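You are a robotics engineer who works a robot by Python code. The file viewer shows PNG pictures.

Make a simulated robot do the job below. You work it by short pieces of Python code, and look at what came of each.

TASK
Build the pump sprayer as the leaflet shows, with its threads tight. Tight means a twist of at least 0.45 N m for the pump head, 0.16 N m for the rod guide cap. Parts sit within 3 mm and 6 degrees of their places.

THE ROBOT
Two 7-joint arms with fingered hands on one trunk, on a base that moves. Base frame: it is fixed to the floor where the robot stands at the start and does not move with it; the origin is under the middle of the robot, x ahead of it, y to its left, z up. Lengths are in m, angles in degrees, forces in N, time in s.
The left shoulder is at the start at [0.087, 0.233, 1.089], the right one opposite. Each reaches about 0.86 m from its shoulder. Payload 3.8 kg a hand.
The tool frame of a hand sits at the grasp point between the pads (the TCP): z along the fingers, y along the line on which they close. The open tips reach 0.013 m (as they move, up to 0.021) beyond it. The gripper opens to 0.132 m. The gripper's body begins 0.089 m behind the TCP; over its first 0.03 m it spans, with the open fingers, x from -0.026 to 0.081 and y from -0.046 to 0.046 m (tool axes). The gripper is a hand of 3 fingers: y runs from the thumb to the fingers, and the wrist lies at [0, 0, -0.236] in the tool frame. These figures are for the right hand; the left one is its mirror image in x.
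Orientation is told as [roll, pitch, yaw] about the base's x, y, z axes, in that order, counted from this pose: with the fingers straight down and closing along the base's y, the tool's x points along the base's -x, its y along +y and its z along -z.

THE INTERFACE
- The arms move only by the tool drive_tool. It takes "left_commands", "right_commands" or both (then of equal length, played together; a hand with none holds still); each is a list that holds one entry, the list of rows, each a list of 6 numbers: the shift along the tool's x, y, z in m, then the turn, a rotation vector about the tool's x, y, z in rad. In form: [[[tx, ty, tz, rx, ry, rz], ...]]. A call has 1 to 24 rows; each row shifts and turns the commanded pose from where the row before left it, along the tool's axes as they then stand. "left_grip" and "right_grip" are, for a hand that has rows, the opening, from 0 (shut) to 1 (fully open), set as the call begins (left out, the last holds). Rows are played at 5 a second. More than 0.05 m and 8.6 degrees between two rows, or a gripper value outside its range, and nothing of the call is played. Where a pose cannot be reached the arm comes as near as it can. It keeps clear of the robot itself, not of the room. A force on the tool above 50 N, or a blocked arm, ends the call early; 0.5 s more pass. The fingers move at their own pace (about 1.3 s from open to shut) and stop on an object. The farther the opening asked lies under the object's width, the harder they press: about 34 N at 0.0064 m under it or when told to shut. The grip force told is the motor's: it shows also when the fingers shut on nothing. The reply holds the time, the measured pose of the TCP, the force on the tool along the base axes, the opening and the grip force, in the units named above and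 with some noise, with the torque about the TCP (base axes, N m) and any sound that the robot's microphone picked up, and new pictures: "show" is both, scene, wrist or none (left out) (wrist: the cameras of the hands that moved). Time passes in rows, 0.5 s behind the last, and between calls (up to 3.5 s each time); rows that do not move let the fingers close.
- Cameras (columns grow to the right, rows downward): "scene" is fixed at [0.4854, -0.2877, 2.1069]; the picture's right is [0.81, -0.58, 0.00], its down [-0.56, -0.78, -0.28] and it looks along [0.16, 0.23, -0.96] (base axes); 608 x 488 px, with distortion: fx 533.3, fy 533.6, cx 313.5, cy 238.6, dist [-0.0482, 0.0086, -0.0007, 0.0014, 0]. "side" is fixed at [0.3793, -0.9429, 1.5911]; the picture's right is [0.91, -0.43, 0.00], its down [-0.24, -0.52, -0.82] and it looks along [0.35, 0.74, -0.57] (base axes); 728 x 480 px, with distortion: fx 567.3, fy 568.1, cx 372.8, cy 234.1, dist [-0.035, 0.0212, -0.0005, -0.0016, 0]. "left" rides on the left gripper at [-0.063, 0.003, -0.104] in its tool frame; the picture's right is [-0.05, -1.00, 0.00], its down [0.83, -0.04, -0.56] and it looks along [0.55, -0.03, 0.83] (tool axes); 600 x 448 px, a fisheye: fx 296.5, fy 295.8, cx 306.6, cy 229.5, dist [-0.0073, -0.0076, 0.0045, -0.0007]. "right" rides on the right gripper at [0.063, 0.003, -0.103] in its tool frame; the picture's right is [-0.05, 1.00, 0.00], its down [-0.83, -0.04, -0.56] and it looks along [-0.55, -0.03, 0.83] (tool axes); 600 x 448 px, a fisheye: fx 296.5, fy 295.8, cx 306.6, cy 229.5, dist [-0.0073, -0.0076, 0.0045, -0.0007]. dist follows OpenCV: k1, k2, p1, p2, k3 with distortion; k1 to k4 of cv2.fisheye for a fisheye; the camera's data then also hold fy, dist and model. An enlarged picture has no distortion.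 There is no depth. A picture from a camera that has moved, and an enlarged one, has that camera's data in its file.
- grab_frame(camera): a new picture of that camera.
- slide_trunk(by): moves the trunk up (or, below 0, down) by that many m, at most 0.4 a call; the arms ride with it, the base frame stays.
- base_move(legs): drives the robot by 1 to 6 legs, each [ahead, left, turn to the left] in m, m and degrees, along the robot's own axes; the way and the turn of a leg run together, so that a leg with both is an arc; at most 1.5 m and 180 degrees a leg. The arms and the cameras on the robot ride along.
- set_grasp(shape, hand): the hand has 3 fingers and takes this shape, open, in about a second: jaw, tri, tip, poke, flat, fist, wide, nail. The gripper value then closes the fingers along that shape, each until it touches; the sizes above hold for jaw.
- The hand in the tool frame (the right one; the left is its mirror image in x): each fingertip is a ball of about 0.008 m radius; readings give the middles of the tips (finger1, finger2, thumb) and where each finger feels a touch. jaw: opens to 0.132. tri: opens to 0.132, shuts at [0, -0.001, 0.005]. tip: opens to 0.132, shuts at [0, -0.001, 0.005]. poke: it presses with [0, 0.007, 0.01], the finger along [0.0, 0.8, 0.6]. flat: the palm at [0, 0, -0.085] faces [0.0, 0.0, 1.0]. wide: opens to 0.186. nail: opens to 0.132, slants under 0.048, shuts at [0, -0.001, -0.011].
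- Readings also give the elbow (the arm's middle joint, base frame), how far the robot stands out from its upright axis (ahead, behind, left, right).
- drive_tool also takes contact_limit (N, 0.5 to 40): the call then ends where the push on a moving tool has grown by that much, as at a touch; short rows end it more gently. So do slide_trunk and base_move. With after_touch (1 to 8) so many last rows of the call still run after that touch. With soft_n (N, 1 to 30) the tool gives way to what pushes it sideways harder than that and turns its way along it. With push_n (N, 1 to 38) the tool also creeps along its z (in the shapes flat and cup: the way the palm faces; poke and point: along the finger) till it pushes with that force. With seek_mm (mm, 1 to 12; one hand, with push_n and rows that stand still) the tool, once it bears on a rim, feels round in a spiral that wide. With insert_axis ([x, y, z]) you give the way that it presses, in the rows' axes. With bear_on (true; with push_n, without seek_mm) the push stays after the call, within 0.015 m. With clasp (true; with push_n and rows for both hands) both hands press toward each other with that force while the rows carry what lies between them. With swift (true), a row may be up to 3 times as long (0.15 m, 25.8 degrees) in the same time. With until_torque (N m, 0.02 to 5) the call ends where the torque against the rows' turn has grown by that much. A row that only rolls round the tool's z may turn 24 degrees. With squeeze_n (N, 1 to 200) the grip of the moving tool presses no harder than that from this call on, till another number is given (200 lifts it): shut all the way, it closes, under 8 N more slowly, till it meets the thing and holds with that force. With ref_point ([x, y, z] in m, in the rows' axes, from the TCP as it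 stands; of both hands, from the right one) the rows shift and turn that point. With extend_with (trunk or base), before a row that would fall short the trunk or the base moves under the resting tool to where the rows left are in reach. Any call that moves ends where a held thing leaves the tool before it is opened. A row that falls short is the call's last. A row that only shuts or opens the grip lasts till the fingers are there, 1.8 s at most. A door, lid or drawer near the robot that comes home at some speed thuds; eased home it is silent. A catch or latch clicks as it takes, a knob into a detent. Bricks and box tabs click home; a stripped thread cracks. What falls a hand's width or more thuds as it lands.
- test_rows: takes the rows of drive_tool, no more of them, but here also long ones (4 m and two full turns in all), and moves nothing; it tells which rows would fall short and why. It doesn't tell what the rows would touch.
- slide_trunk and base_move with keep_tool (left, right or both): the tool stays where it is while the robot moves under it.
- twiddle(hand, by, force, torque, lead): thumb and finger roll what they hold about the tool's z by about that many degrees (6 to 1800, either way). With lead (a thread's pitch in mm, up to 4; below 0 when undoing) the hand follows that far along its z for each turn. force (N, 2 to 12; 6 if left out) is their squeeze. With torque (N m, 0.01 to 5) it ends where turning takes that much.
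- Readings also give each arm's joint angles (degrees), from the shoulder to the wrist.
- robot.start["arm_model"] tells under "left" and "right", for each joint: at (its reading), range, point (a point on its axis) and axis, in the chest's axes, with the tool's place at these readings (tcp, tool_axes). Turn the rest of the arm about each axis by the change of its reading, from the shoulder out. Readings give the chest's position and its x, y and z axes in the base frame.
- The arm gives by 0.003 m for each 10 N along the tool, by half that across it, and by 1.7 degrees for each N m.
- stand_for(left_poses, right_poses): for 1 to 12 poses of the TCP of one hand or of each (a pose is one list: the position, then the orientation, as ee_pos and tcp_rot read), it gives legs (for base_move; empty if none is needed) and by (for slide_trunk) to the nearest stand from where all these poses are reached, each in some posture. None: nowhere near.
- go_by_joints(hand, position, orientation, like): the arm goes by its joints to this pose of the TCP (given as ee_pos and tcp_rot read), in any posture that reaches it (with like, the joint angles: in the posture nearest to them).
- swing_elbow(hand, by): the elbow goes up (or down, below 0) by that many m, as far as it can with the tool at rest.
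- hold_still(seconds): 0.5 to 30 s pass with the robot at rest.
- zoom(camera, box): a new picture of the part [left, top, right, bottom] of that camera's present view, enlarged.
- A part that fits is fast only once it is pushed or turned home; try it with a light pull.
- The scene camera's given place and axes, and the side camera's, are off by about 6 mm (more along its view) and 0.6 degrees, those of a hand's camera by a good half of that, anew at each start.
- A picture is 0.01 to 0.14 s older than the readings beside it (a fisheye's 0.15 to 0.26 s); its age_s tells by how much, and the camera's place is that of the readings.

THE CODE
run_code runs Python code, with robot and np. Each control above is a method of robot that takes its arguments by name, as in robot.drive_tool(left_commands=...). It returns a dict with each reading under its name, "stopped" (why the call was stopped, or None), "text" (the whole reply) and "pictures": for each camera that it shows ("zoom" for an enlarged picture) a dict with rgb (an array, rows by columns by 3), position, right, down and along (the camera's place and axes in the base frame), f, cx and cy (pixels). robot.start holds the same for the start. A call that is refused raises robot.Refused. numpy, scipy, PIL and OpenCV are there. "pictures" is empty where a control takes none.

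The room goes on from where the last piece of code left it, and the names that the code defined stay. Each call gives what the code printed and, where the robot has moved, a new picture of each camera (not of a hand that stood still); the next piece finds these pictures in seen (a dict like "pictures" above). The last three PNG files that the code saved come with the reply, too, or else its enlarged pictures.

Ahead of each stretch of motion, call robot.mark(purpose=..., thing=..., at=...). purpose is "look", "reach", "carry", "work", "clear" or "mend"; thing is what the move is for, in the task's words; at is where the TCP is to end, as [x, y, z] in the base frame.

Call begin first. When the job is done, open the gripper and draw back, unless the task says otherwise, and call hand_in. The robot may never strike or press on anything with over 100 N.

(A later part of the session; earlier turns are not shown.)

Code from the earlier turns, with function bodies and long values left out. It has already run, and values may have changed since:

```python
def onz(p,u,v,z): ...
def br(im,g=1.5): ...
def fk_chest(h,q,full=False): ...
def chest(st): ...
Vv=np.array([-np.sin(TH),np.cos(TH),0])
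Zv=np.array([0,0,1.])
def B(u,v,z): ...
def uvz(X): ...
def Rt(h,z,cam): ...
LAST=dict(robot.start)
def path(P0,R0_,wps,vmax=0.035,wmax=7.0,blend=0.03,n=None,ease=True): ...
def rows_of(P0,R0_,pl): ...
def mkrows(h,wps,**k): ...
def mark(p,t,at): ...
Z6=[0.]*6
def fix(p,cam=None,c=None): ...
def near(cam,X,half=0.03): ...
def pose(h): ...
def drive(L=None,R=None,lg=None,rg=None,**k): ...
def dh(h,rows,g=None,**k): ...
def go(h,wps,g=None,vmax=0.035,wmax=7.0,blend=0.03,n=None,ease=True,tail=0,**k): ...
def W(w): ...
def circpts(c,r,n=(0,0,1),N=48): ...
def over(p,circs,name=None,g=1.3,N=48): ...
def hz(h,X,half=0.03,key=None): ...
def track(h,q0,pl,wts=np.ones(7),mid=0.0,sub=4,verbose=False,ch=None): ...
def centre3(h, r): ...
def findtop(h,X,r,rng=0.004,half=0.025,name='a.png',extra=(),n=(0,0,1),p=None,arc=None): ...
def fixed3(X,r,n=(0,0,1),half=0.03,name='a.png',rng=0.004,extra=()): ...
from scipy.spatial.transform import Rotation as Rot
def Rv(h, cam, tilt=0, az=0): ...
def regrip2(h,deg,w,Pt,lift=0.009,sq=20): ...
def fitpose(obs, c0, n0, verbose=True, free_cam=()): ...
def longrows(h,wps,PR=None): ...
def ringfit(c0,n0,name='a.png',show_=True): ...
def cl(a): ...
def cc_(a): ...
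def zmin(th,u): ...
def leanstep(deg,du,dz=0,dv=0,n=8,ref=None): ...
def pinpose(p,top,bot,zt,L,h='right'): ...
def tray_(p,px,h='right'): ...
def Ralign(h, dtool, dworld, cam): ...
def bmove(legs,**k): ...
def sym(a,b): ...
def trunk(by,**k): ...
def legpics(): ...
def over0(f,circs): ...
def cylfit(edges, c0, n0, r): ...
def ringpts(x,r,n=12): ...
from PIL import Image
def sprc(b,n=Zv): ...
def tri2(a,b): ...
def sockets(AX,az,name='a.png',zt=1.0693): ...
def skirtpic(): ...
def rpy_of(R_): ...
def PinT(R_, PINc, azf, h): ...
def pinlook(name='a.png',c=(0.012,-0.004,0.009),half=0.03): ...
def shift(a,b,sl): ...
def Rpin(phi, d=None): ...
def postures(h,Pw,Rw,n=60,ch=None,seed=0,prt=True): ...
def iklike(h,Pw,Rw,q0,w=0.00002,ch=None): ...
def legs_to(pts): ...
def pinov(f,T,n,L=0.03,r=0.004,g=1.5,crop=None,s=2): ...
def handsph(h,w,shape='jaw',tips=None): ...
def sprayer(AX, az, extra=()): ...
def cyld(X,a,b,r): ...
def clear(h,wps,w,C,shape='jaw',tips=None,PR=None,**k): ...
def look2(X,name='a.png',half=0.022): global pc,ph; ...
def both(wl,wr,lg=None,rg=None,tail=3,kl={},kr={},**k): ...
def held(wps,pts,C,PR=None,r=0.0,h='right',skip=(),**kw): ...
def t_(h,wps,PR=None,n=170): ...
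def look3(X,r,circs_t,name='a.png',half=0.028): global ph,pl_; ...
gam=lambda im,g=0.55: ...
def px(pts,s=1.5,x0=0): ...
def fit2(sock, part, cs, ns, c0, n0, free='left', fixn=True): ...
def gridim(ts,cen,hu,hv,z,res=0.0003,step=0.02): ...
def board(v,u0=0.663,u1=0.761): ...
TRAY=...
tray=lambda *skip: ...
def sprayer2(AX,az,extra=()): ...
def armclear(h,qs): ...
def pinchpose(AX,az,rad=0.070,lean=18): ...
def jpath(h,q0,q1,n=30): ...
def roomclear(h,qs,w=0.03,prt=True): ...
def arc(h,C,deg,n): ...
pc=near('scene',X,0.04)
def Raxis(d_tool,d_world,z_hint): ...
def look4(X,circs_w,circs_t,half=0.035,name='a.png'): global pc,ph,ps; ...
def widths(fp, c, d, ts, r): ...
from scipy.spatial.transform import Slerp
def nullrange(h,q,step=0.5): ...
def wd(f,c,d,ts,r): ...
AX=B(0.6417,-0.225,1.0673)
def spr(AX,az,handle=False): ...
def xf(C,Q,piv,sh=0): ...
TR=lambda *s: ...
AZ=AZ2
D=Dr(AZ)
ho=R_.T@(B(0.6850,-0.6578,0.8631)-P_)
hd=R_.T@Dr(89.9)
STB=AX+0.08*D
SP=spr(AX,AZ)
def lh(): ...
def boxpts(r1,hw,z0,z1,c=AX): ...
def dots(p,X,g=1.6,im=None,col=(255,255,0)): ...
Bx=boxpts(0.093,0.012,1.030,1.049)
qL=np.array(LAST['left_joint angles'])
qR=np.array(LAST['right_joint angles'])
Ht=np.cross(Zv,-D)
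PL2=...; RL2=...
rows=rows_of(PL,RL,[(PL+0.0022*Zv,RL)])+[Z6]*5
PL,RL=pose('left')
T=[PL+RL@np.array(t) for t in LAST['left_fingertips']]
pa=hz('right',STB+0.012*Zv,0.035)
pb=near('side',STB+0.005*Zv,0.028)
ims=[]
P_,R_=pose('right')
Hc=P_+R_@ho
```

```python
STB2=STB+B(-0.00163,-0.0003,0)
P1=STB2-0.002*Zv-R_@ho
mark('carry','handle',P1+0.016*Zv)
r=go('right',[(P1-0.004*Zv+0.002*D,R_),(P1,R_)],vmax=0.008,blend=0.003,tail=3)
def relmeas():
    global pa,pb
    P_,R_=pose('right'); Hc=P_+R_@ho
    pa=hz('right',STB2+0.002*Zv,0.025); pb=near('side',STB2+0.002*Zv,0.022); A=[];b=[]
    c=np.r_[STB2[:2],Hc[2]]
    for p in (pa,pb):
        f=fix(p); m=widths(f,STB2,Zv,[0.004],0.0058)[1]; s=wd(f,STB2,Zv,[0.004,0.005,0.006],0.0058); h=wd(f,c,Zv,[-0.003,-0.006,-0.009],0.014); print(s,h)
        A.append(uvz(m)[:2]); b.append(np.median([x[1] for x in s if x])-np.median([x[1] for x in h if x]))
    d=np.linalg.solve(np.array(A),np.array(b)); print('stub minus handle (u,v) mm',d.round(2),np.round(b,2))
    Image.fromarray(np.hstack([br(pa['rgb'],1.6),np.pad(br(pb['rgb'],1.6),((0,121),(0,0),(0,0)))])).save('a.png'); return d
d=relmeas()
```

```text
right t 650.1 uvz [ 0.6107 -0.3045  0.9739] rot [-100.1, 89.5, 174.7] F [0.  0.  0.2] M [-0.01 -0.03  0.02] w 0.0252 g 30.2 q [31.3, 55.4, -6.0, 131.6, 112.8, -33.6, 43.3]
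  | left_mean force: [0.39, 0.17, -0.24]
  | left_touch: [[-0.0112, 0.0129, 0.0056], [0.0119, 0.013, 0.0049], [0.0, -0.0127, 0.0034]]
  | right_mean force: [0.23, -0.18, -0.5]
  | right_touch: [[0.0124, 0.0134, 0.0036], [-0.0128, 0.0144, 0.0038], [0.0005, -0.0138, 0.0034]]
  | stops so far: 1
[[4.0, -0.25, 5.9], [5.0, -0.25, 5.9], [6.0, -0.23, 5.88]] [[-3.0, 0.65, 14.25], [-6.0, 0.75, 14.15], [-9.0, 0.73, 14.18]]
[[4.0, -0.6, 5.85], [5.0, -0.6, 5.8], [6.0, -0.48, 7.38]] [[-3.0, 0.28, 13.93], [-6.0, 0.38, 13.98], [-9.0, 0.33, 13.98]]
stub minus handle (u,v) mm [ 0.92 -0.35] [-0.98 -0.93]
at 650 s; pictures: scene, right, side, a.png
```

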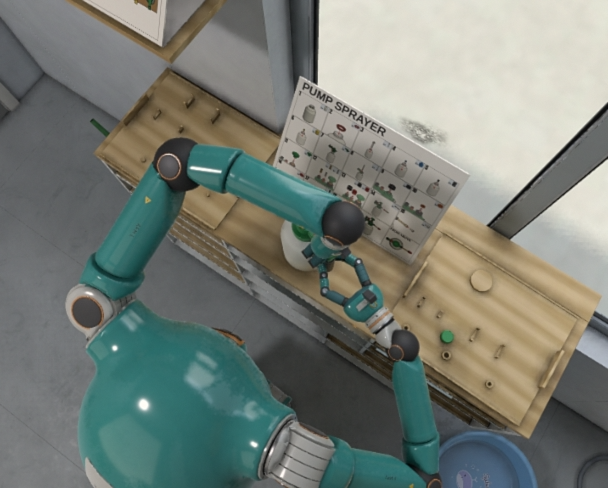

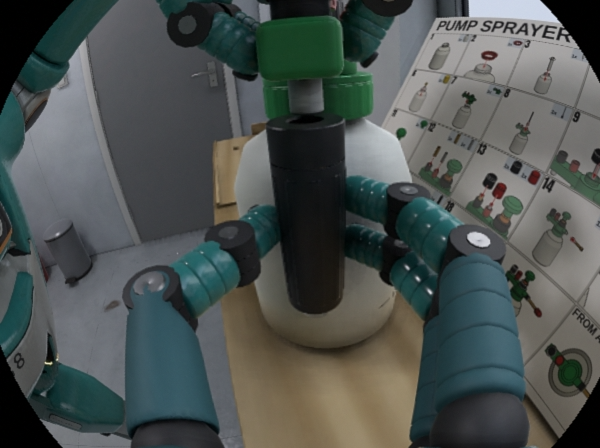

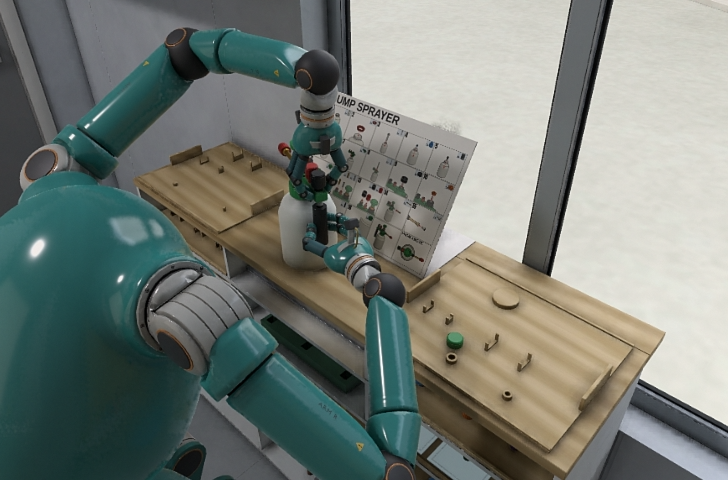

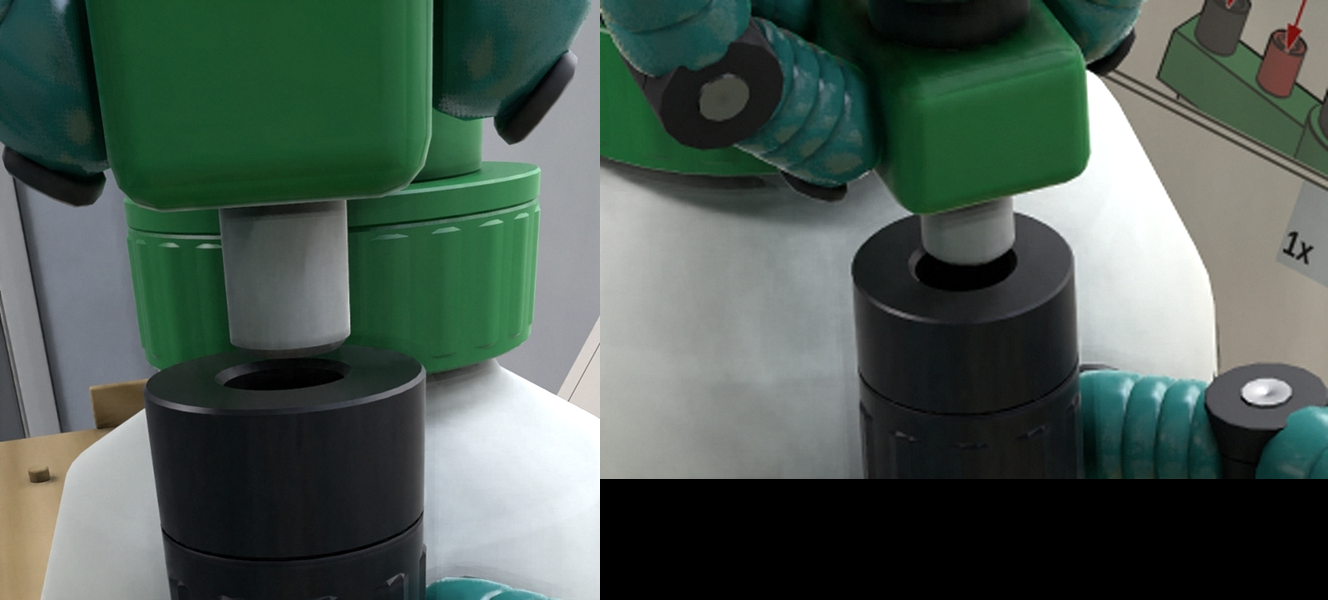

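```python
P_,R_=pose('right'); P1=P_+B(0.0009,-0.00035,0)
mark('work','handle',P1+0.0175*Zv)
ks=[0.001,0.003,0.005,0.007,0.009,0.011,0.0125,0.014,0.0155,0.017,0.0185,0.02,0.0215,0.023]
rows=rows_of(P_,R_,[(P1+k*Zv,R_) for k in ks])+[Z6]*2
r=dh('right',rows,contact_limit=5.0)
print((pose('right')[0]-P1)[2],uvz(pose('left')[0]))
def pics17():
    global pa,pb
    pa=hz('right',STB2+0.008*Zv,0.025); pb=near('side',STB2+0.008*Zv,0.022)
    Image.fromarray(np.hstack([br(pa['rgb'],1.6),np.pad(br(pb['rgb'],1.6),((0,121),(0,0),(0,0)))])).save('a.png')
pics17()
```

```text
STOPPED: stopped in row 12 (right hand): the force on the tool changed by as much as was asked; the commanded pose now lies on the row's line, as far along as the tool got
right t 653.0 uvz [ 0.612  -0.3047  0.9904] rot [-104.9, 89.7, 170.1] F [-0.2 -0.9 -0.7] M [-0.03 -0.04 -0.02] w 0.0252 g 30.1 q [33.1, 57.2, -5.2, 132.4, 112.7, -33.0, 46.5]
  | left_touch: [[-0.0113, 0.0132, 0.0048], [0.0118, 0.0144, 0.0052], [0.0006, -0.0129, 0.0036]]
  | right_touch: [[0.0115, 0.0143, 0.0039], [-0.0119, 0.0143, 0.0037], [-0.0001, -0.0139, 0.0044]]
  | heard: snap
  | stops so far: 1
  | stopped in row 12 (right hand): the force on the tool changed by as much as was asked; the commanded pose now lies on the row's line, as far along as the tool got
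0.016576622482189052 [ 0.6168 -0.2924  1.048 ]
at 653 s; pictures: scene, right, side, a.png
```

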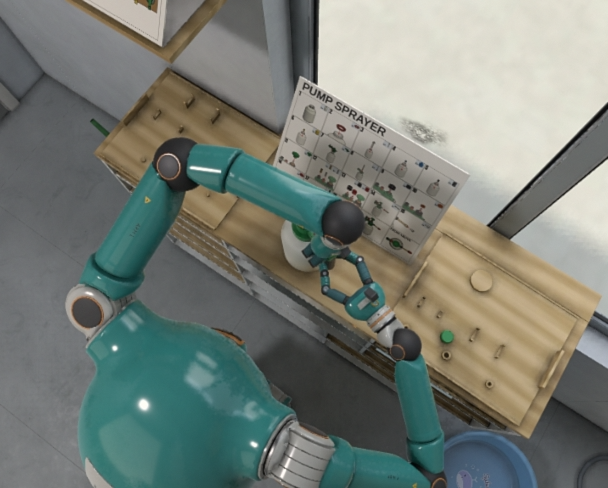

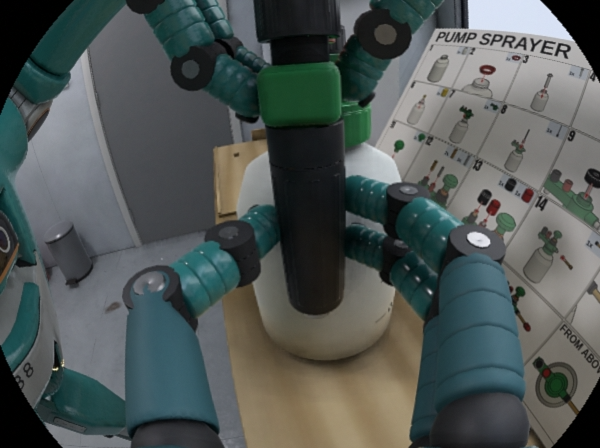

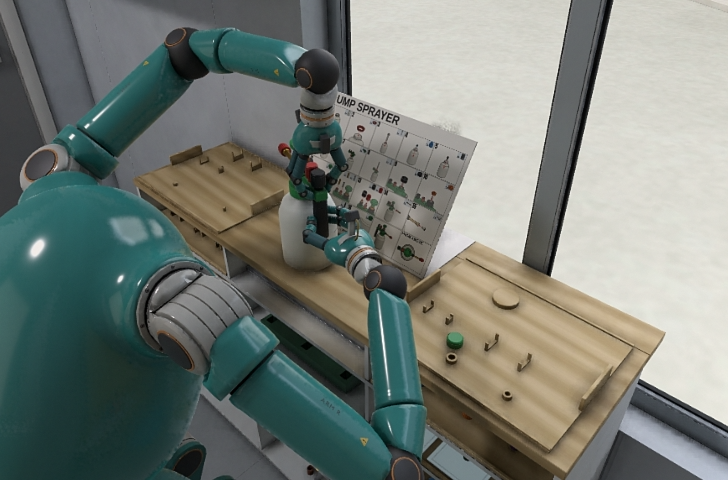

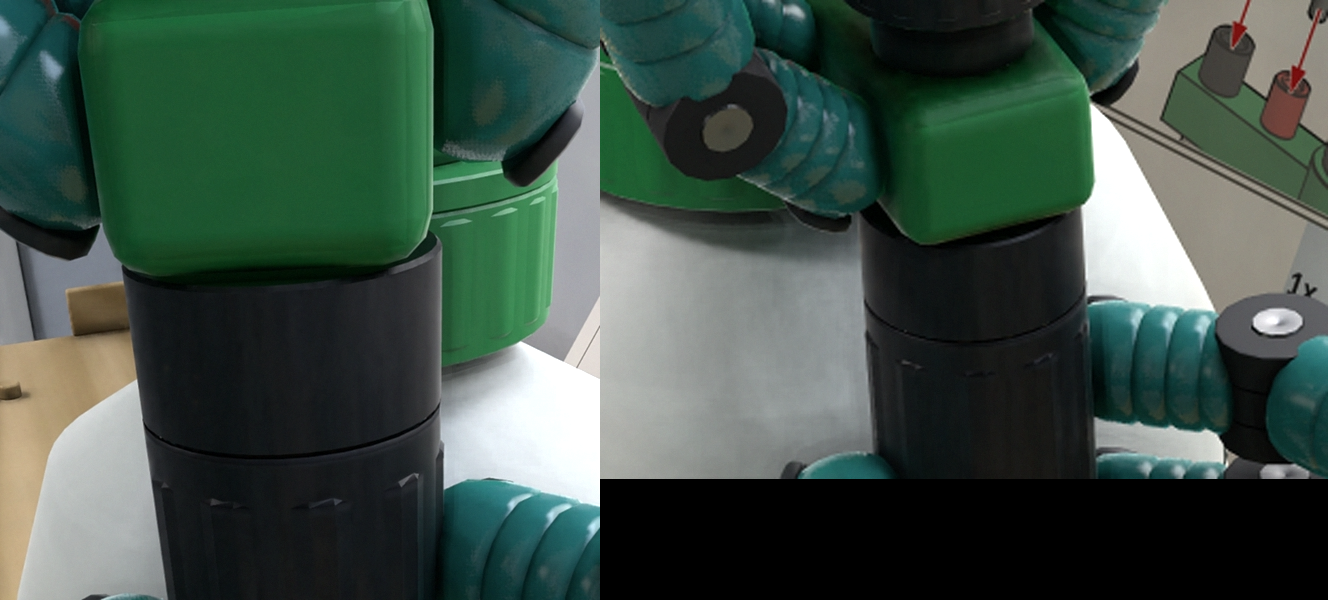

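```python
P_,R_=pose('right'); P1=P_.copy()
rows=rows_of(P_,R_,[(P_-(k+1)*0.0009*Zv,R_) for k in range(8)])+[Z6]*3
r=dh('right',rows,contact_limit=4.5)
print((pose('right')[0]-P1)[2],uvz(pose('left')[0]))
pics17()
```

```text
STOPPED: stopped in row 5 (right hand): the force on the tool changed by as much as was asked; the commanded pose now lies on the row's line, as far along as the tool got
right t 654.7 uvz [ 0.6124 -0.3045  0.9886] rot [-108.8, 89.7, 166.1] F [-0.1  0.3  0.5] M [-0.03 -0.03  0.01] w 0.0252 g 29.8 q [33.0, 57.0, -5.4, 132.3, 112.7, -33.1, 46.2]
  | left_touch: [[-0.0106, 0.013, 0.0054], [0.0115, 0.0126, 0.0045], [-0.0003, -0.0128, 0.0033]]
  | right_touch: [[0.0113, 0.0138, 0.0037], [-0.0117, 0.0137, 0.0036], [0.0002, -0.0142, 0.0043]]
  | stops so far: 1
  | stopped in row 5 (right hand): the force on the tool changed by as much as was asked; the commanded pose now lies on the row's line, as far along as the tool got
-0.0018534481841676609 [ 0.6168 -0.2923  1.0481]
at 655 s; pictures: scene, right, side, a.png
```

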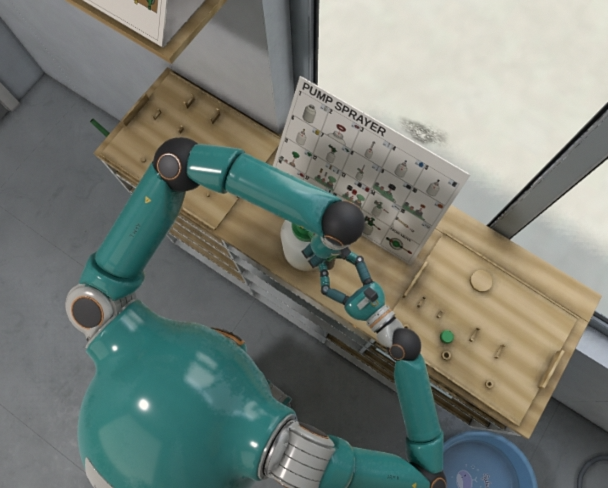

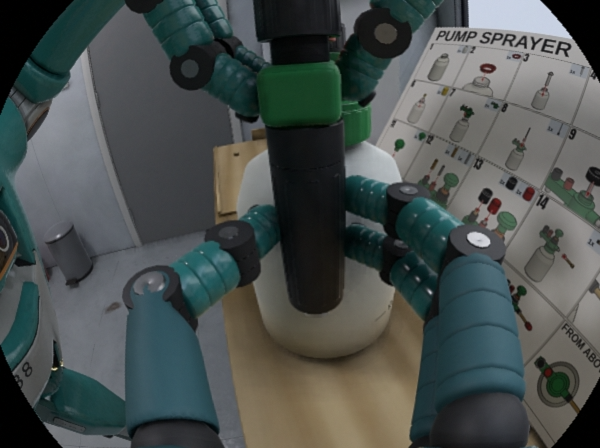

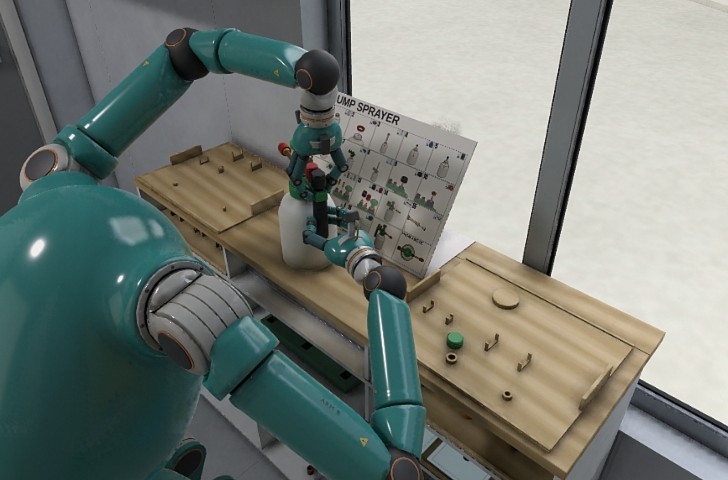

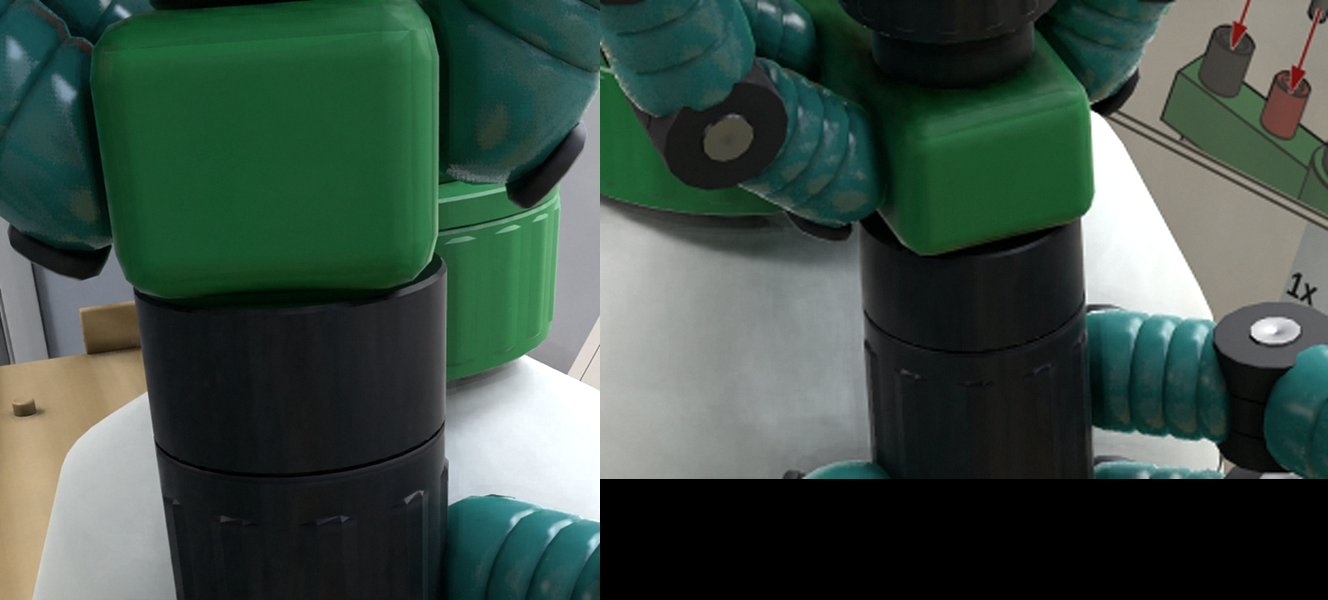

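```python
P_,R_=pose('right'); PL,RL=pose('left')
HT=P_+R_@ho; print(uvz(HT),uvz(R_@hd))
HT_L=RL.T@(HT-PL); UP_L=RL.T@Zv; OUT_L=RL.T@D; PL0,RL0=PL.copy(),RL.copy()
print([(k,[(uvz(c[1]).round(3).tolist(),uvz(c[2]).round(3).tolist(),c[3]) for c in v]) for k,v in TRAY.items() if k in('hold','gcap','lance','swirl','board')])
GC=fixed3(B(0.6445,-0.616,0.861),0.0138,half=0.045,extra=[(-0.002,0.015),(-0.015,0.015)])
```

```text
[ 0.6137 -0.2997  1.0307] [-0.0001 -0.0048  1.    ]
[('board', [([0.663, -0.85, 0.849], [0.761, -0.85, 0.849], 0.003), ([0.663, -0.85, 0.852], [0.761, -0.85, 0.852], 0.003), ([0.663, -0.85, 0.855], [0.761, -0.85, 0.855], 0.003), ([0.663, -0.85, 0.858], [0.761, -0.85, 0.858], 0.003), ([0.663, -0.85, 0.861], [0.761, -0.85, 0.861], 0.003), ([0.663, -0.85, 0.864], [0.761, -0.85, 0.864], 0.003), ([0.663, -0.85, 0.867], [0.761, -0.85, 0.867], 0.003), ([0.663, -0.85, 0.87], [0.761, -0.85, 0.87], 0.003), ([0.663, -0.85, 0.873], [0.761, -0.85, 0.873], 0.003), ([0.663, -0.85, 0.876], [0.761, -0.85, 0.876], 0.003), ([0.663, -0.85, 0.879], [0.761, -0.85, 0.879], 0.003), ([0.663, -0.49, 0.849], [0.761, -0.49, 0.849], 0.003), ([0.663, -0.49, 0.852], [0.761, -0.49, 0.852], 0.003), ([0.663, -0.49, 0.855], [0.761, -0.49, 0.855], 0.003), ([0.663, -0.49, 0.858], [0.761, -0.49, 0.858], 0.003), ([0.663, -0.49, 0.861], [0.761, -0.49, 0.861], 0.003), ([0.663, -0.49, 0.864], [0.761, -0.49, 0.864], 0.003), ([0.663, -0.49, 0.867], [0.761, -0.49, 0.867], 0.003), ([0.663, -0.49, 0.87], [0.761, -0.49, 0.87], 0.003), ([0.663, -0.49, 0.873], [0.761, -0.49, 0.873], 0.003), ([0.663, -0.49, 0.876], [0.761, -0.49, 0.876], 0.003), ([0.663, -0.49, 0.879], [0.761, -0.49, 0.879], 0.003)]), ('lance', [([0.603, -0.809, 0.856], [0.621, -0.81, 0.856], 0.01), ([0.62, -0.81, 0.856], [0.687, -0.815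, 0.854], 0.0075)]), ('swirl', [([0.607, -0.752, 0.846], [0.607, -0.752, 0.865], 0.008)]), ('gcap', [([0.644, -0.616, 0.846], [0.644, -0.616, 0.861], 0.015)]), ('hold', [([0.608, -0.637, 0.846], [0.608, -0.637, 0.856], 0.011), ([0.609, -0.527, 0.846], [0.609, -0.527, 0.856], 0.01)])]
fixed [ 0.6454 -0.6164  0.861 ] [0.03, 0.03] [(np.float64(13.63), np.float64(0.51)), (np.float64(13.61), np.float64(0.46))]
at 655 s; pictures: a.png
```

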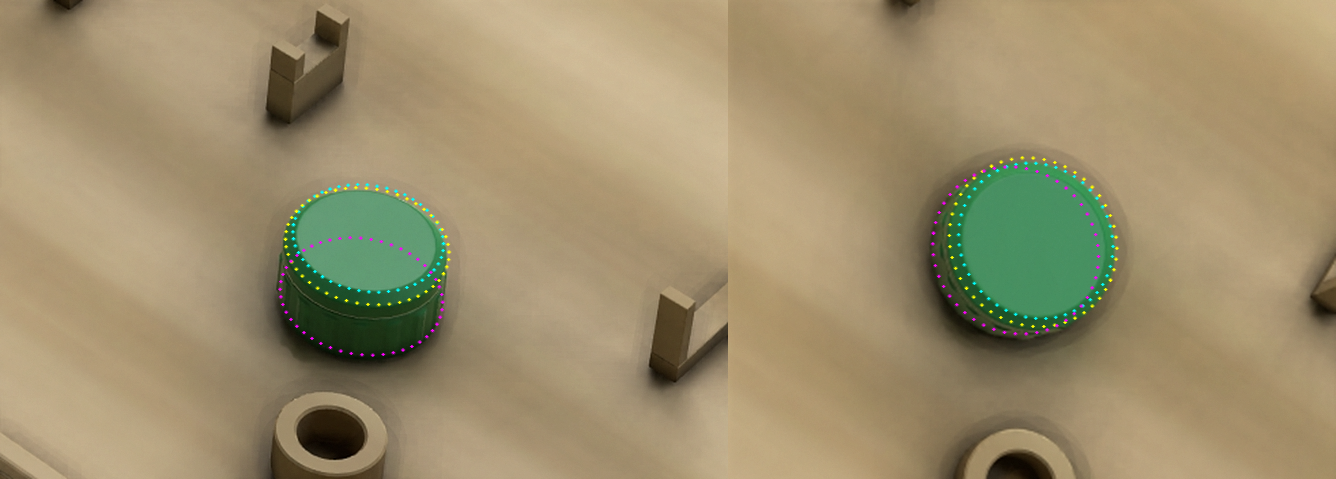

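```python
GC=fixed3(B(0.6445,-0.6165,0.861),0.0125,half=0.025,rng=0.002,extra=[(-0.0025,0.015),(-0.015,0.015)])
fs=fix(near('side',B(0.6445,-0.616,0.861),0.045)); fc=fix(near('scene',B(0.6445,-0.616,0.861),0.045))
print(uvz(onz(fs,288,48,0.862)),uvz(onz(fs,333,12,0.862)),uvz(onz(fs,677,293,0.866)),uvz(onz(fs,331,430,0.856)))
TRAY['posts']+=[('post',B(u,-0.571,0.846),B(u,-0.571,0.863),0.005) for u in(0.665,0.674,0.683)]
TRAY['gcap']=[('gcap',GC-0.015*Zv,GC.copy(),0.015)]
for cam in (70,80,90,100,110):
    RG=Rv('right',cam); PG=GC-0.0005*Zv-RG@np.array([0,0.0016,0]); print(cam,end='')
    clear('right',[(PG,RG)],0.04,TR('handle'),PR=(PG+0.03*Zv,RG))
```

```text
fixed [ 0.6444 -0.6164  0.861 ] [0.07, 0.07] [(np.float64(12.75), np.float64(0.74)), (np.float64(12.76), np.float64(0.99))]
[ 0.6746 -0.5754  0.862 ] [ 0.6886 -0.5754  0.862 ] [ 0.6686 -0.668   0.866 ] [ 0.6067 -0.6379  0.856 ]
70  clear (8 steps): gcap/f1tip 6.0@6, bench/f1nail 6.2@7, post/f2dip 12.8@7, holder/thtip 13.0@7
80  clear (8 steps): gcap/f2tip 6.0@6, bench/f1nail 6.2@7, holder/thdist 7.4@7, post/f2dip 19.4@7
90  clear (8 steps): holder/thdist 1.8@7, gcap/f2tip 6.0@6, bench/f1nail 6.2@7, post/f1dip 18.9@7
100  clear (8 steps): holder/thdist -3.1@7, gcap/f2tip 6.0@6, bench/f1nail 6.2@7, post/f1dip 13.1@7
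110  clear (8 steps): holder/thnail -6.7@6, gcap/f2tip 6.0@6, bench/f1nail 6.2@7, post/f1dip 7.9@7
at 655 s; pictures: a.png
```

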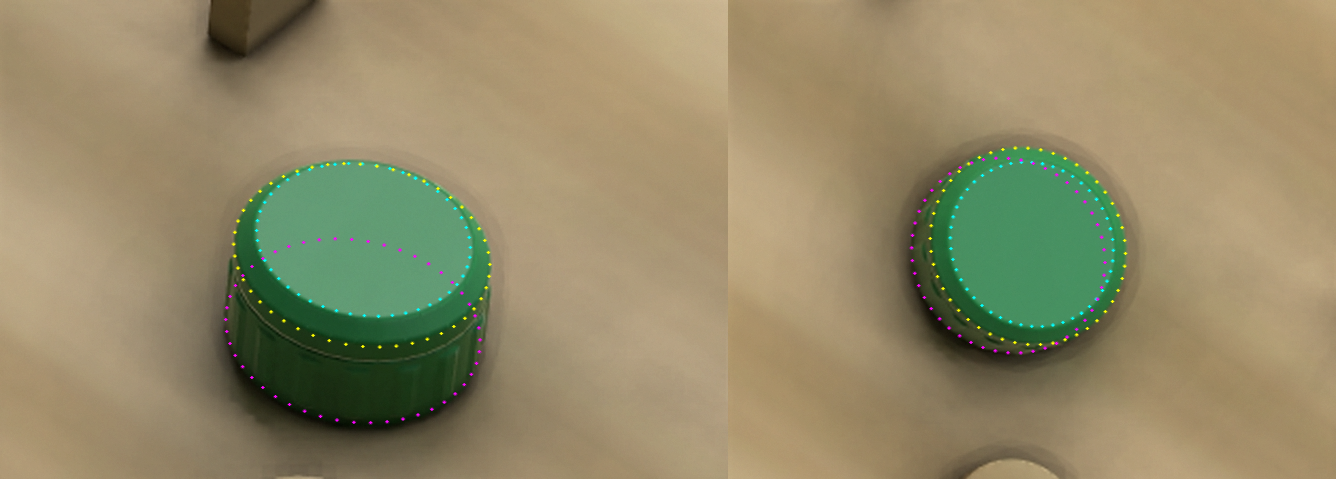

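```python
TRAY['posts']=TRAY['posts'][:4]+[('post',B(u,-0.5754,0.846),B(u,-0.5754,0.863),0.005) for u in(0.6746,0.682,0.6886)]
SP=spr(AX+B(-0.001,0.0003,0),AZ,True)
P_,R_=pose('right'); RG=Rv('right',70); PG=GC-0.0005*Zv-RG@np.array([0,0.0016,0]); sl=Slerp([0,1],Rot.from_matrix([R_,RG]))
w=[(P_-0.06*R_[:,2],R_,0.025),(B(0.625,-0.47,0.975),sl(0.55).as_matrix()),(PG+0.075*Zv+0.03*Vv,sl(0.97).as_matrix()),(PG+0.028*Zv,RG)]
rows=[Z6]*2+mkrows('right',w,vmax=0.04,wmax=7.5,blend=0.02)+[Z6]*3
tx=robot.test_rows(right_commands=[rows])['text']; print(len(rows),tx.split('\n')[0][:200], t_('right',w+[(PG,RG)]))
c1=clear('right',w,0.042,SP+lh()+TR('handle'),blend=0.02,vmax=0.04,wmax=7.5,n=80,top=7)
clear('right',[(PG,RG)],0.042,TR('handle'),PR=(PG+0.028*Zv,RG))
o=track('right',LAST['right_joint angles'],path(P_,R_,w+[(PG,RG)]),mid=0.02); m=roomclear('right',[a[0] for a in o],w=0.04); print(o[-1][0].round(0))
if 'every row' in tx and c1>0.004:
    mark('reach','end cap',PG)
    r=dh('right',rows,W(0.042))
    cG=findtop('right',GC,0.01275,extra=[(-0.002,0.015),(-0.015,0.015)],rng=0.003)
```

```text
22 every row is in reach every row is in reach
  clear (80 steps): handle/f2tip 7.8@0, gcap/f2tip 19.0@79, stub/f1tip 19.0@0, post/f2nail 22.1@79, bottle/f2tip 25.1@0, lefthand/f1tip 26.6@0, holder/thtip 26.7@79
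  clear (7 steps): bench/f1nail 6.2@6, gcap/f2tip 6.9@5, post/f2dip 12.8@6, holder/thtip 13.1@6
  shelf 489 wall 9000 leaflet 113 mm [ 0  0 11]
[ 63.  92. -31. 110.  93. -92.  57.]
right t 660.0 uvz [ 0.6427 -0.6162  0.8891] rot [-0.1, 0.0, -89.0] F [ 1.  -0.6 -0.7] M [-0.   -0.01  0.01] w 0.0431 g 0.0 q [64.3, 92.0, -27.3, 109.7, 95.5, -96.5, 57.3]
  | left_mean force: [0.37, -0.73, -0.06]
  | left_touch: [[-0.0107, 0.0131, 0.005], [0.012, 0.0127, 0.004], [0.0003, -0.0131, 0.0033]]
  | right_mean force: [0.07, -0.07, -0.09]
  | stops so far: 1
fit [ 0.6446 -0.6161  0.861 ] r 13.09 inl 0.92 shift [0.1 0.3 0. ] tool [0.0007 0.0017 0.028 ]
at 660 s; pictures: scene, right, side, a.png
```

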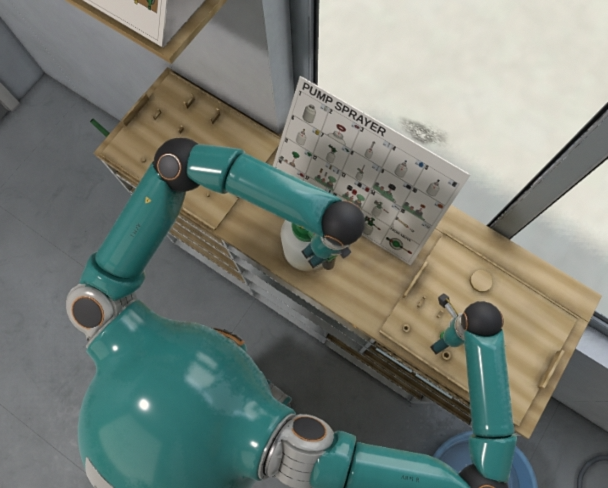

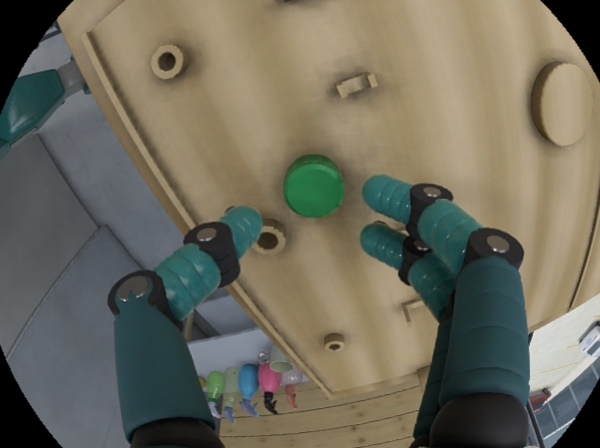

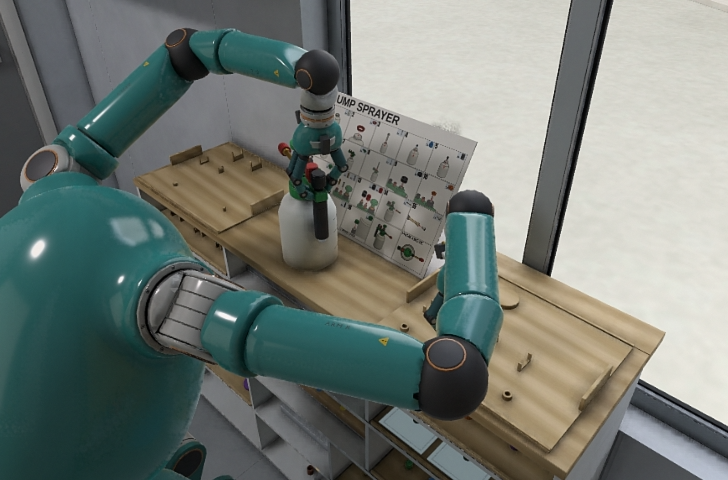

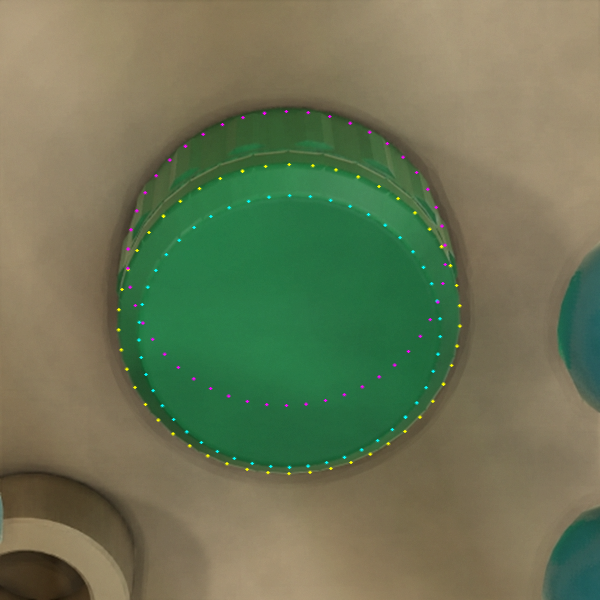

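```python
P_,R_=pose('right'); PG=cG-R_@np.array([0,0.0016,0])
zs=[0.879,0.870,0.865,0.863,0.8615,0.8603,0.8592]
rows=rows_of(P_,R_,[(np.r_[PG[:2],z],R_) for z in zs])+[Z6]
r=dh('right',rows,contact_limit=2.0)
r=dh('right',[[0,0,-0.0004 if r['stopped'] else 0,0,0,0]]+[Z6]*3,0.0,squeeze_n=25)
print(LAST['right_fingertips'],centre3('right',0.015))
c2=findtop('right',cG,0.013,extra=[(-0.002,0.015),(-0.015,0.015)],rng=0.003)
```

```text
right t 662.1 uvz [ 0.6426 -0.616   0.8594] rot [-0.1, 0.1, -89.0] F [ 0.8 -1.   0.9] M [ 0.02 -0.03 -0.02] w 0.0431 g 0.0 q [61.1, 91.1, -28.4, 110.3, 92.9, -92.9, 57.3]
  | left_touch: [[-0.0104, 0.0128, 0.0049], [0.012, 0.0128, 0.004], [-0.0002, -0.0126, 0.0027]]
  | right_touch: [[0.0119, 0.0276, 0.0135], -, -]
  | stops so far: 1
right t 664.1 uvz [ 0.6423 -0.6161  0.8594] rot [-0.1, 0.0, -89.0] F [-0.5 -0.2  0. ] M [-0.05  0.04  0.03] w 0.0227 g 25.0 q [61.1, 91.1, -28.4, 110.3, 92.9, -92.9, 57.3]
  | left_mean force: [0.22, -0.84, -0.17]
  | left_touch: [[-0.0116, 0.0124, 0.0049], [0.012, 0.013, 0.0032], [0.0003, -0.0131, 0.0034]]
  | right_mean force: [0.52, -0.08, 1.65]
  | right_touch: [[0.0084, 0.0138, 0.0032], [-0.0091, 0.0144, 0.0052], [-0.0003, -0.0122, 0.0027]]
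  | stops so far: 1
[[0.0123, 0.0189, 0.0053], [-0.0127, 0.0183, 0.0048], [0.0002, -0.0184, 0.0027]] [0.0002 0.0024 0.0205]
fit [ 0.6445 -0.6172  0.861 ] r 13.22 inl 0.83 shift [-0.1 -1.1  0. ] tool [-0.0003  0.0024 -0.0016]
at 664 s; pictures: scene, right, side, a.png
```

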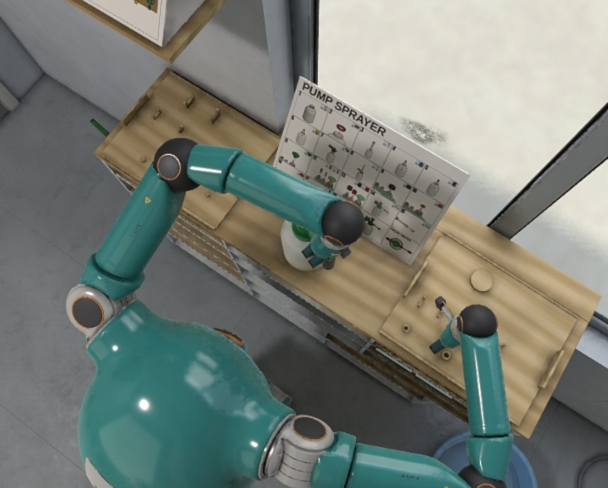

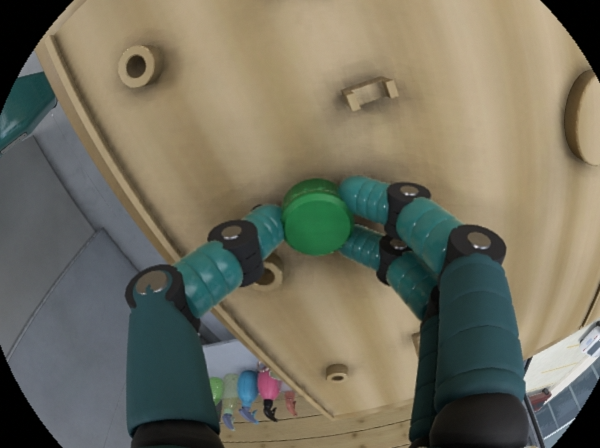

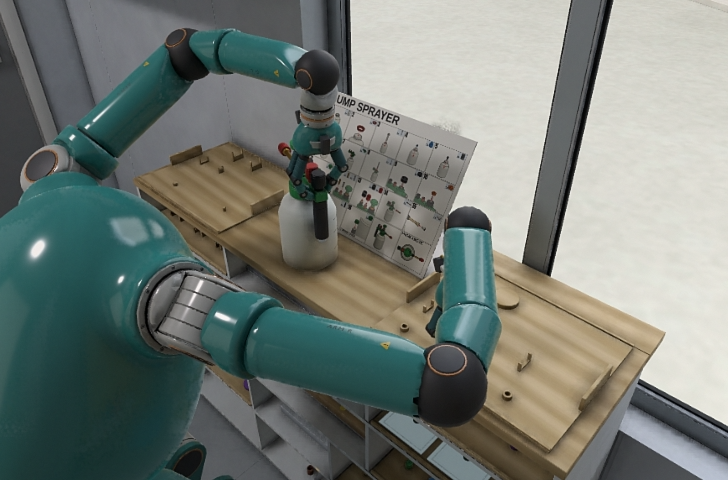

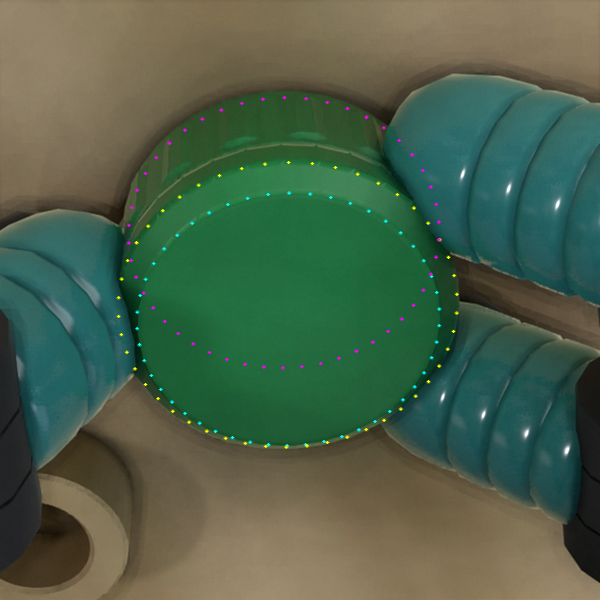

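```python
mo=np.array([0.0,0.0024,0.0140])
PL,RL=pose('left'); qL=np.array(LAST['left_joint angles']); qR=np.array(LAST['right_joint angles'])
AXn=HT-0.08*D+0.037*Zv; print(uvz(AXn))
SP0=spr(AXn,AZ,True)
beta=50; TG=B(0.62,-0.31,1.18); Qb=Rot.from_rotvec(np.radians(beta)*Ht).as_matrix()
C=xf(SP0,Qb,PL,TG-PL); up=Qb@Zv; out=Qb@D; HE=TG+Qb@(HT-0.0857*Zv-PL); print(uvz(HE),uvz(up))
tips=[tuple(t) for t in LAST['right_fingertips']]
for dl in (-60,-45,-30,-20,-10,0,10,20,30,45,60):
    Rr=Rot.from_rotvec(np.radians(dl)*up).as_matrix()@Rt('right',up,out); Pr=HE-Rr@mo
    print(dl,iklike('right',Pr,Rr,[28,27,18,133,136,-39,28])[:2],end='')
    clear('right',[(Pr,Rr)],0.0227,C,tips=tips,PR=(Pr-0.02*up,Rr),top=3)
```

```text
[ 0.6411 -0.2245  1.0677]
[ 0.5909 -0.389   1.1198] [0.262  0.7198 0.6428]
-60 (array([ 31.,  13.,  24., 133., 124., -52., -23.]), np.float64(0.0))  clear (5 steps): bottle/thpip -27.9@3, handle/f1tip 2.5@4, hspig/f2tip 4.3@4
-45 (array([ 29.,  15.,  22., 133., 126., -50., -10.]), np.float64(0.0))  clear (5 steps): bottle/thpip -15.0@3, handle/f1tip 2.5@4, hspig/f2tip 4.3@4
-30 (array([ 28.,  18.,  21., 133., 129., -47.,   2.]), np.float64(0.0))  clear (5 steps): bottle/palm -6.6@4, handle/f1tip 2.5@4, hspig/f2tip 4.3@4
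-20 (array([ 28.,  20.,  20., 133., 131., -46.,  10.]), np.float64(0.0))  clear (5 steps): bottle/palm -5.6@4, handle/f1tip 2.5@4, hspig/f2tip 4.3@4
-10 (array([ 27.,  22.,  19., 133., 134., -44.,  18.]), np.float64(0.0))  clear (5 steps): bottle/palm -3.3@4, handle/f1tip 2.5@4, hspig/f2tip 4.3@4
0 (array([ 26.,  25.,  17., 133., 137., -42.,  25.]), np.float64(0.0))  clear (5 steps): bottle/palm -2.3@4, handle/f1tip 2.5@4, hspig/f2tip 4.3@4
10 (array([ 26.,  27.,  16., 133., 140., -40.,  32.]), np.float64(0.0))  clear (5 steps): bottle/f2dip -3.5@3, handle/f1tip 2.5@4, hspig/f2tip 4.3@4
20 (array([ 25.,  29.,  15., 133., 143., -39.,  39.]), np.float64(0.0))  clear (5 steps): bottle/f2dip -9.0@3, handle/f1tip 2.5@4, hspig/f2tip 4.3@4
30 (array([ 24.,  32.,  14., 133., 147., -37.,  45.]), np.float64(0.0))  clear (5 steps): bottle/f2pip -15.3@3, handle/f1tip 2.5@4, hspig/f2tip 4.3@4
45 (array([ 24.,  36.,  12., 133., 153., -35.,  55.]), np.float64(0.0))  clear (5 steps): bottle/f2pip -26.4@3, handle/f1tip 2.5@4, hspig/f2tip 4.3@4
60 (array([ 23.,  39.,  11., 133., 160., -33.,  63.]), np.float64(0.0))  clear (5 steps): bottle/f2pip -34.9@3, handle/f1tip 2.5@4, hspig/f2tip 4.3@4
at 664 s; pictures: none, as the robot has not moved
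```

```python
PV=np.r_[AXn[:2],0.847]-0.052*D
def tiltpose(b):
    Q=Rot.from_rotvec(np.radians(b)*Ht).as_matrix(); return PV+Q@(PL0-PV)-0.008*np.radians(b)*D,Q@RL0
PL0,RL0=pose('left')
def tiltpath(TG,b1=50):
    w=[(tiltpose(b)[0]+dz*Zv,tiltpose(b)[1]) for b,dz in((2,0.0005),(5,0.001),(8.5,0.0012),(12,0.0015),(15.5,0.002),(19,0.004),(22,0.010))]
    P0,R0_=w[-1]; n=9
    for i in range(1,n+1):
        s=i/n; sm=s*s*(3-2*s); sz=1-(1-s)**1.5
        Pz=P0[2]+(TG[2]-P0[2])*(0.5*sz+0.5*sm); Pxy=P0+(TG-P0)*sm-0.012*D*np.sin(np.pi*min(1,s*2.2))*(s<0.45)
        w.append((np.r_[Pxy[:2],Pz],tiltpose(22+(b1-22)*(1-(1-s)**1.6))[1]))
    return w
wl=tiltpath(TG)
for P,R in wl:
    Q=R@RL0.T; Cc=xf(SP0,Q,PL0,P-PL0); b=[c for c in Cc if c[0]=='bottle'][0]; upv=Q@Zv; nzl=[c for c in Cc if c[0]=='nozzle'][0][2]
    low=b[1]+0.008*upv-0.052*(Q@D)-0.008*Zv
    print(round(np.degrees(np.arccos(upv[2])),1),uvz(P).round(3),'low',uvz(low).round(4),'nozzle',uvz(nzl).round(3))
o=track('left',qL,wl,mid=0.02); roomclear('left',[a[0] for a in o]); print([a[0].round(0).tolist() for a in o[::5]])
print(robot.test_rows(left_commands=[rows_of(PL0,RL0,wl)])['text'][:60])
```

```text
2.0 [ 0.619 -0.285  1.053] low [ 0.659  -0.1754  0.8399] nozzle [ 0.694 -0.08   1.04 ]
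5.0 [ 0.623 -0.275  1.059] low [ 0.6591 -0.175   0.8404] nozzle [ 0.697 -0.07   1.035]
8.5 [ 0.628 -0.262  1.065] low [ 0.6593 -0.1745  0.8405] nozzle [ 0.701 -0.059  1.028]
12.0 [ 0.633 -0.249  1.071] low [ 0.6595 -0.174   0.8408] nozzle [ 0.705 -0.049  1.02 ]
15.5 [ 0.637 -0.235  1.076] low [ 0.6596 -0.1736  0.8413] nozzle [ 0.709 -0.038  1.012]
19.0 [ 0.642 -0.222  1.082] low [ 0.6598 -0.1731  0.8433] nozzle [ 0.712 -0.029  1.005]
22.0 [ 0.647 -0.21   1.09 ] low [ 0.66   -0.1727  0.8493] nozzle [ 0.715 -0.021  1.003]
26.8 [ 0.649 -0.206  1.099] low [ 0.6552 -0.1867  0.8557] nozzle [ 0.714 -0.024  0.995]
31.3 [ 0.647 -0.211  1.11 ] low [ 0.6477 -0.2097  0.8658] nozzle [ 0.71  -0.038  0.991]
35.4 [ 0.643 -0.228  1.122] low [ 0.6373 -0.2417  0.8786] nozzle [ 0.702 -0.063  0.991]
39.1 [ 0.636 -0.251  1.135] low [ 0.6252 -0.2793  0.8931] nozzle [ 0.692 -0.094  0.993]
42.3 [ 0.631 -0.268  1.148] low [ 0.6159 -0.3093  0.908 ] nozzle [ 0.685 -0.12   0.996]
45.2 [ 0.627 -0.284  1.16 ] low [ 0.6078 -0.3357  0.9222] nozzle [ 0.678 -0.143  1.001]
47.5 [ 0.623 -0.297  1.17 ] low [ 0.6011 -0.3576  0.9345] nozzle [ 0.672 -0.162  1.005]
49.2 [ 0.621 -0.307  1.177] low [ 0.5964 -0.3731  0.9437] nozzle [ 0.668 -0.176  1.008]
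50.0 [ 0.62 -0.31  1.18] low [ 0.5943 -0.3796  0.948 ] nozzle [ 0.666 -0.182  1.009]
  shelf 42 wall 174 leaflet 160 mm [ 8 12  6]
[[147.0, 34.0, -83.0, 85.0, -61.0, 97.0, 61.0], [139.0, 52.0, -75.0, 90.0, -56.0, 93.0, 53.0], [134.0, 54.0, -67.0, 86.0, -47.0, 87.0, 50.0], [134.0, 49.0, -62.0, 82.0, -43.0, 81.0, 53.0]]
every row is in reach
left fingertips at the last pose, as n
at 664 s; pictures: scene, side
```

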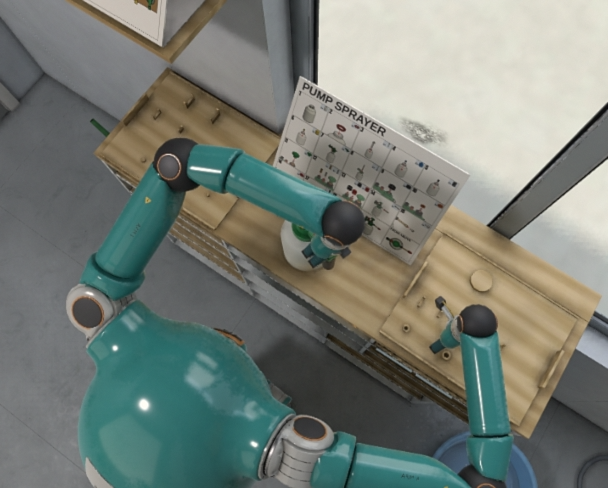

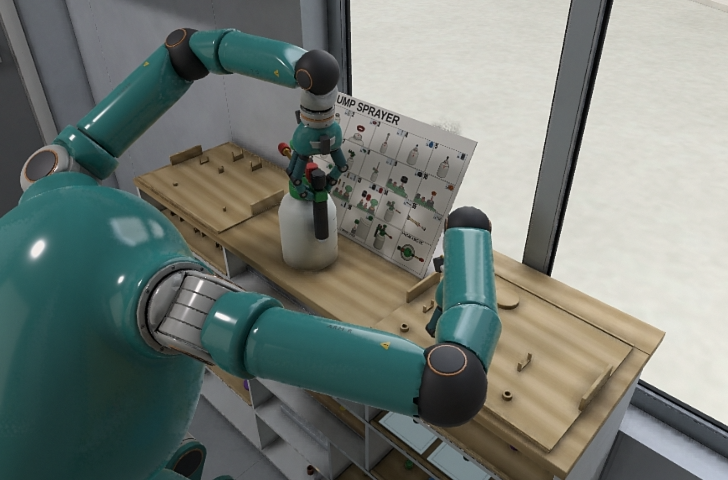

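```python
L=rows_of(PL0,RL0,wl[:9])+[Z6]*3
P_,R_=pose('right'); Rr=mkrows('right',[(P_+0.05*Zv,R_)],vmax=0.012); Rr+=[Z6]*(len(L)-len(Rr))
mark('carry','pump sprayer',TG)
r=drive(L=L,R=Rr)
def sprnow():
    PL,RL=pose('left'); Q=RL@RL0.T; return xf(SP0,Q,PL0,PL-PL0),Q
def showspr(name='a.png',half=0.16):
    global pb,pc
    C,Q=sprnow(); g=lambda n:[c for c in C if c[0]==n][0]; up=Q@Zv
    cc=[(g('bottle')[1]+0.008*up,0.06,up),(g('bottle')[2],0.06,up),(g('handle')[2],0.014,up),(g('hspig')[2],0.008,up),(g('nozzle')[2],0.004,Q@D)]
    X=g('skirt')[1]-0.03*up; pb=near('side',X,half); pc=near('scene',X,half)
    Image.fromarray(np.hstack([over(pb,cc,N=32,g=1.4),over(pc,cc,N=32)[:479]])).save(name)
    b=g('bottle'); print(wd(fix(pb),b[1],up,[0.02,0.05,0.08,0.1],0.06))
showspr(); print(LAST['left_fingertips'])
```

```text
left t 666.6 uvz [ 0.6483 -0.2113  1.1102] rot [0.2, 23.5, 90.6] F [-0.  -0.4 -4.6] M [-0.12  0.05 -0.01] w 0.023 g 33.5 q [135.5, 57.3, -71.3, 87.8, -49.7, 90.4, 47.6]
right t 666.6 uvz [ 0.6421 -0.6158  0.9098] rot [-0.1, 0.0, -89.0] F [ 0.2 -0.3  0.5] M [ 0.04  0.   -0.01] w 0.0227 g 25.1 q [66.4, 92.3, -26.0, 109.1, 97.0, -99.4, 57.4]
  | left_mean force: [0.21, -0.12, -5.05]
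  | left_touch: [[-0.0122, 0.013, 0.005], [0.0123, 0.013, 0.0037], [0.0003, -0.0132, 0.0028]]
  | right_mean force: [0.31, 0.07, 0.18]
  | right_touch: [[0.0091, 0.014, 0.0041], [-0.0073, 0.0148, 0.0039], [-0.0002, -0.0128, 0.0033]]
  | stops so far: 1
[[20.0, 0.0, 62.05], [50.0, 0.05, 62.0], [80.0, -1.85, 60.2], [100.0, -2.05, 60.0]]
[[-0.0117, 0.0177, 0.0054], [0.0117, 0.0185, 0.0043], [0.0003, -0.019, 0.0029]]
at 667 s; pictures: scene, right, left, side, a.png
```

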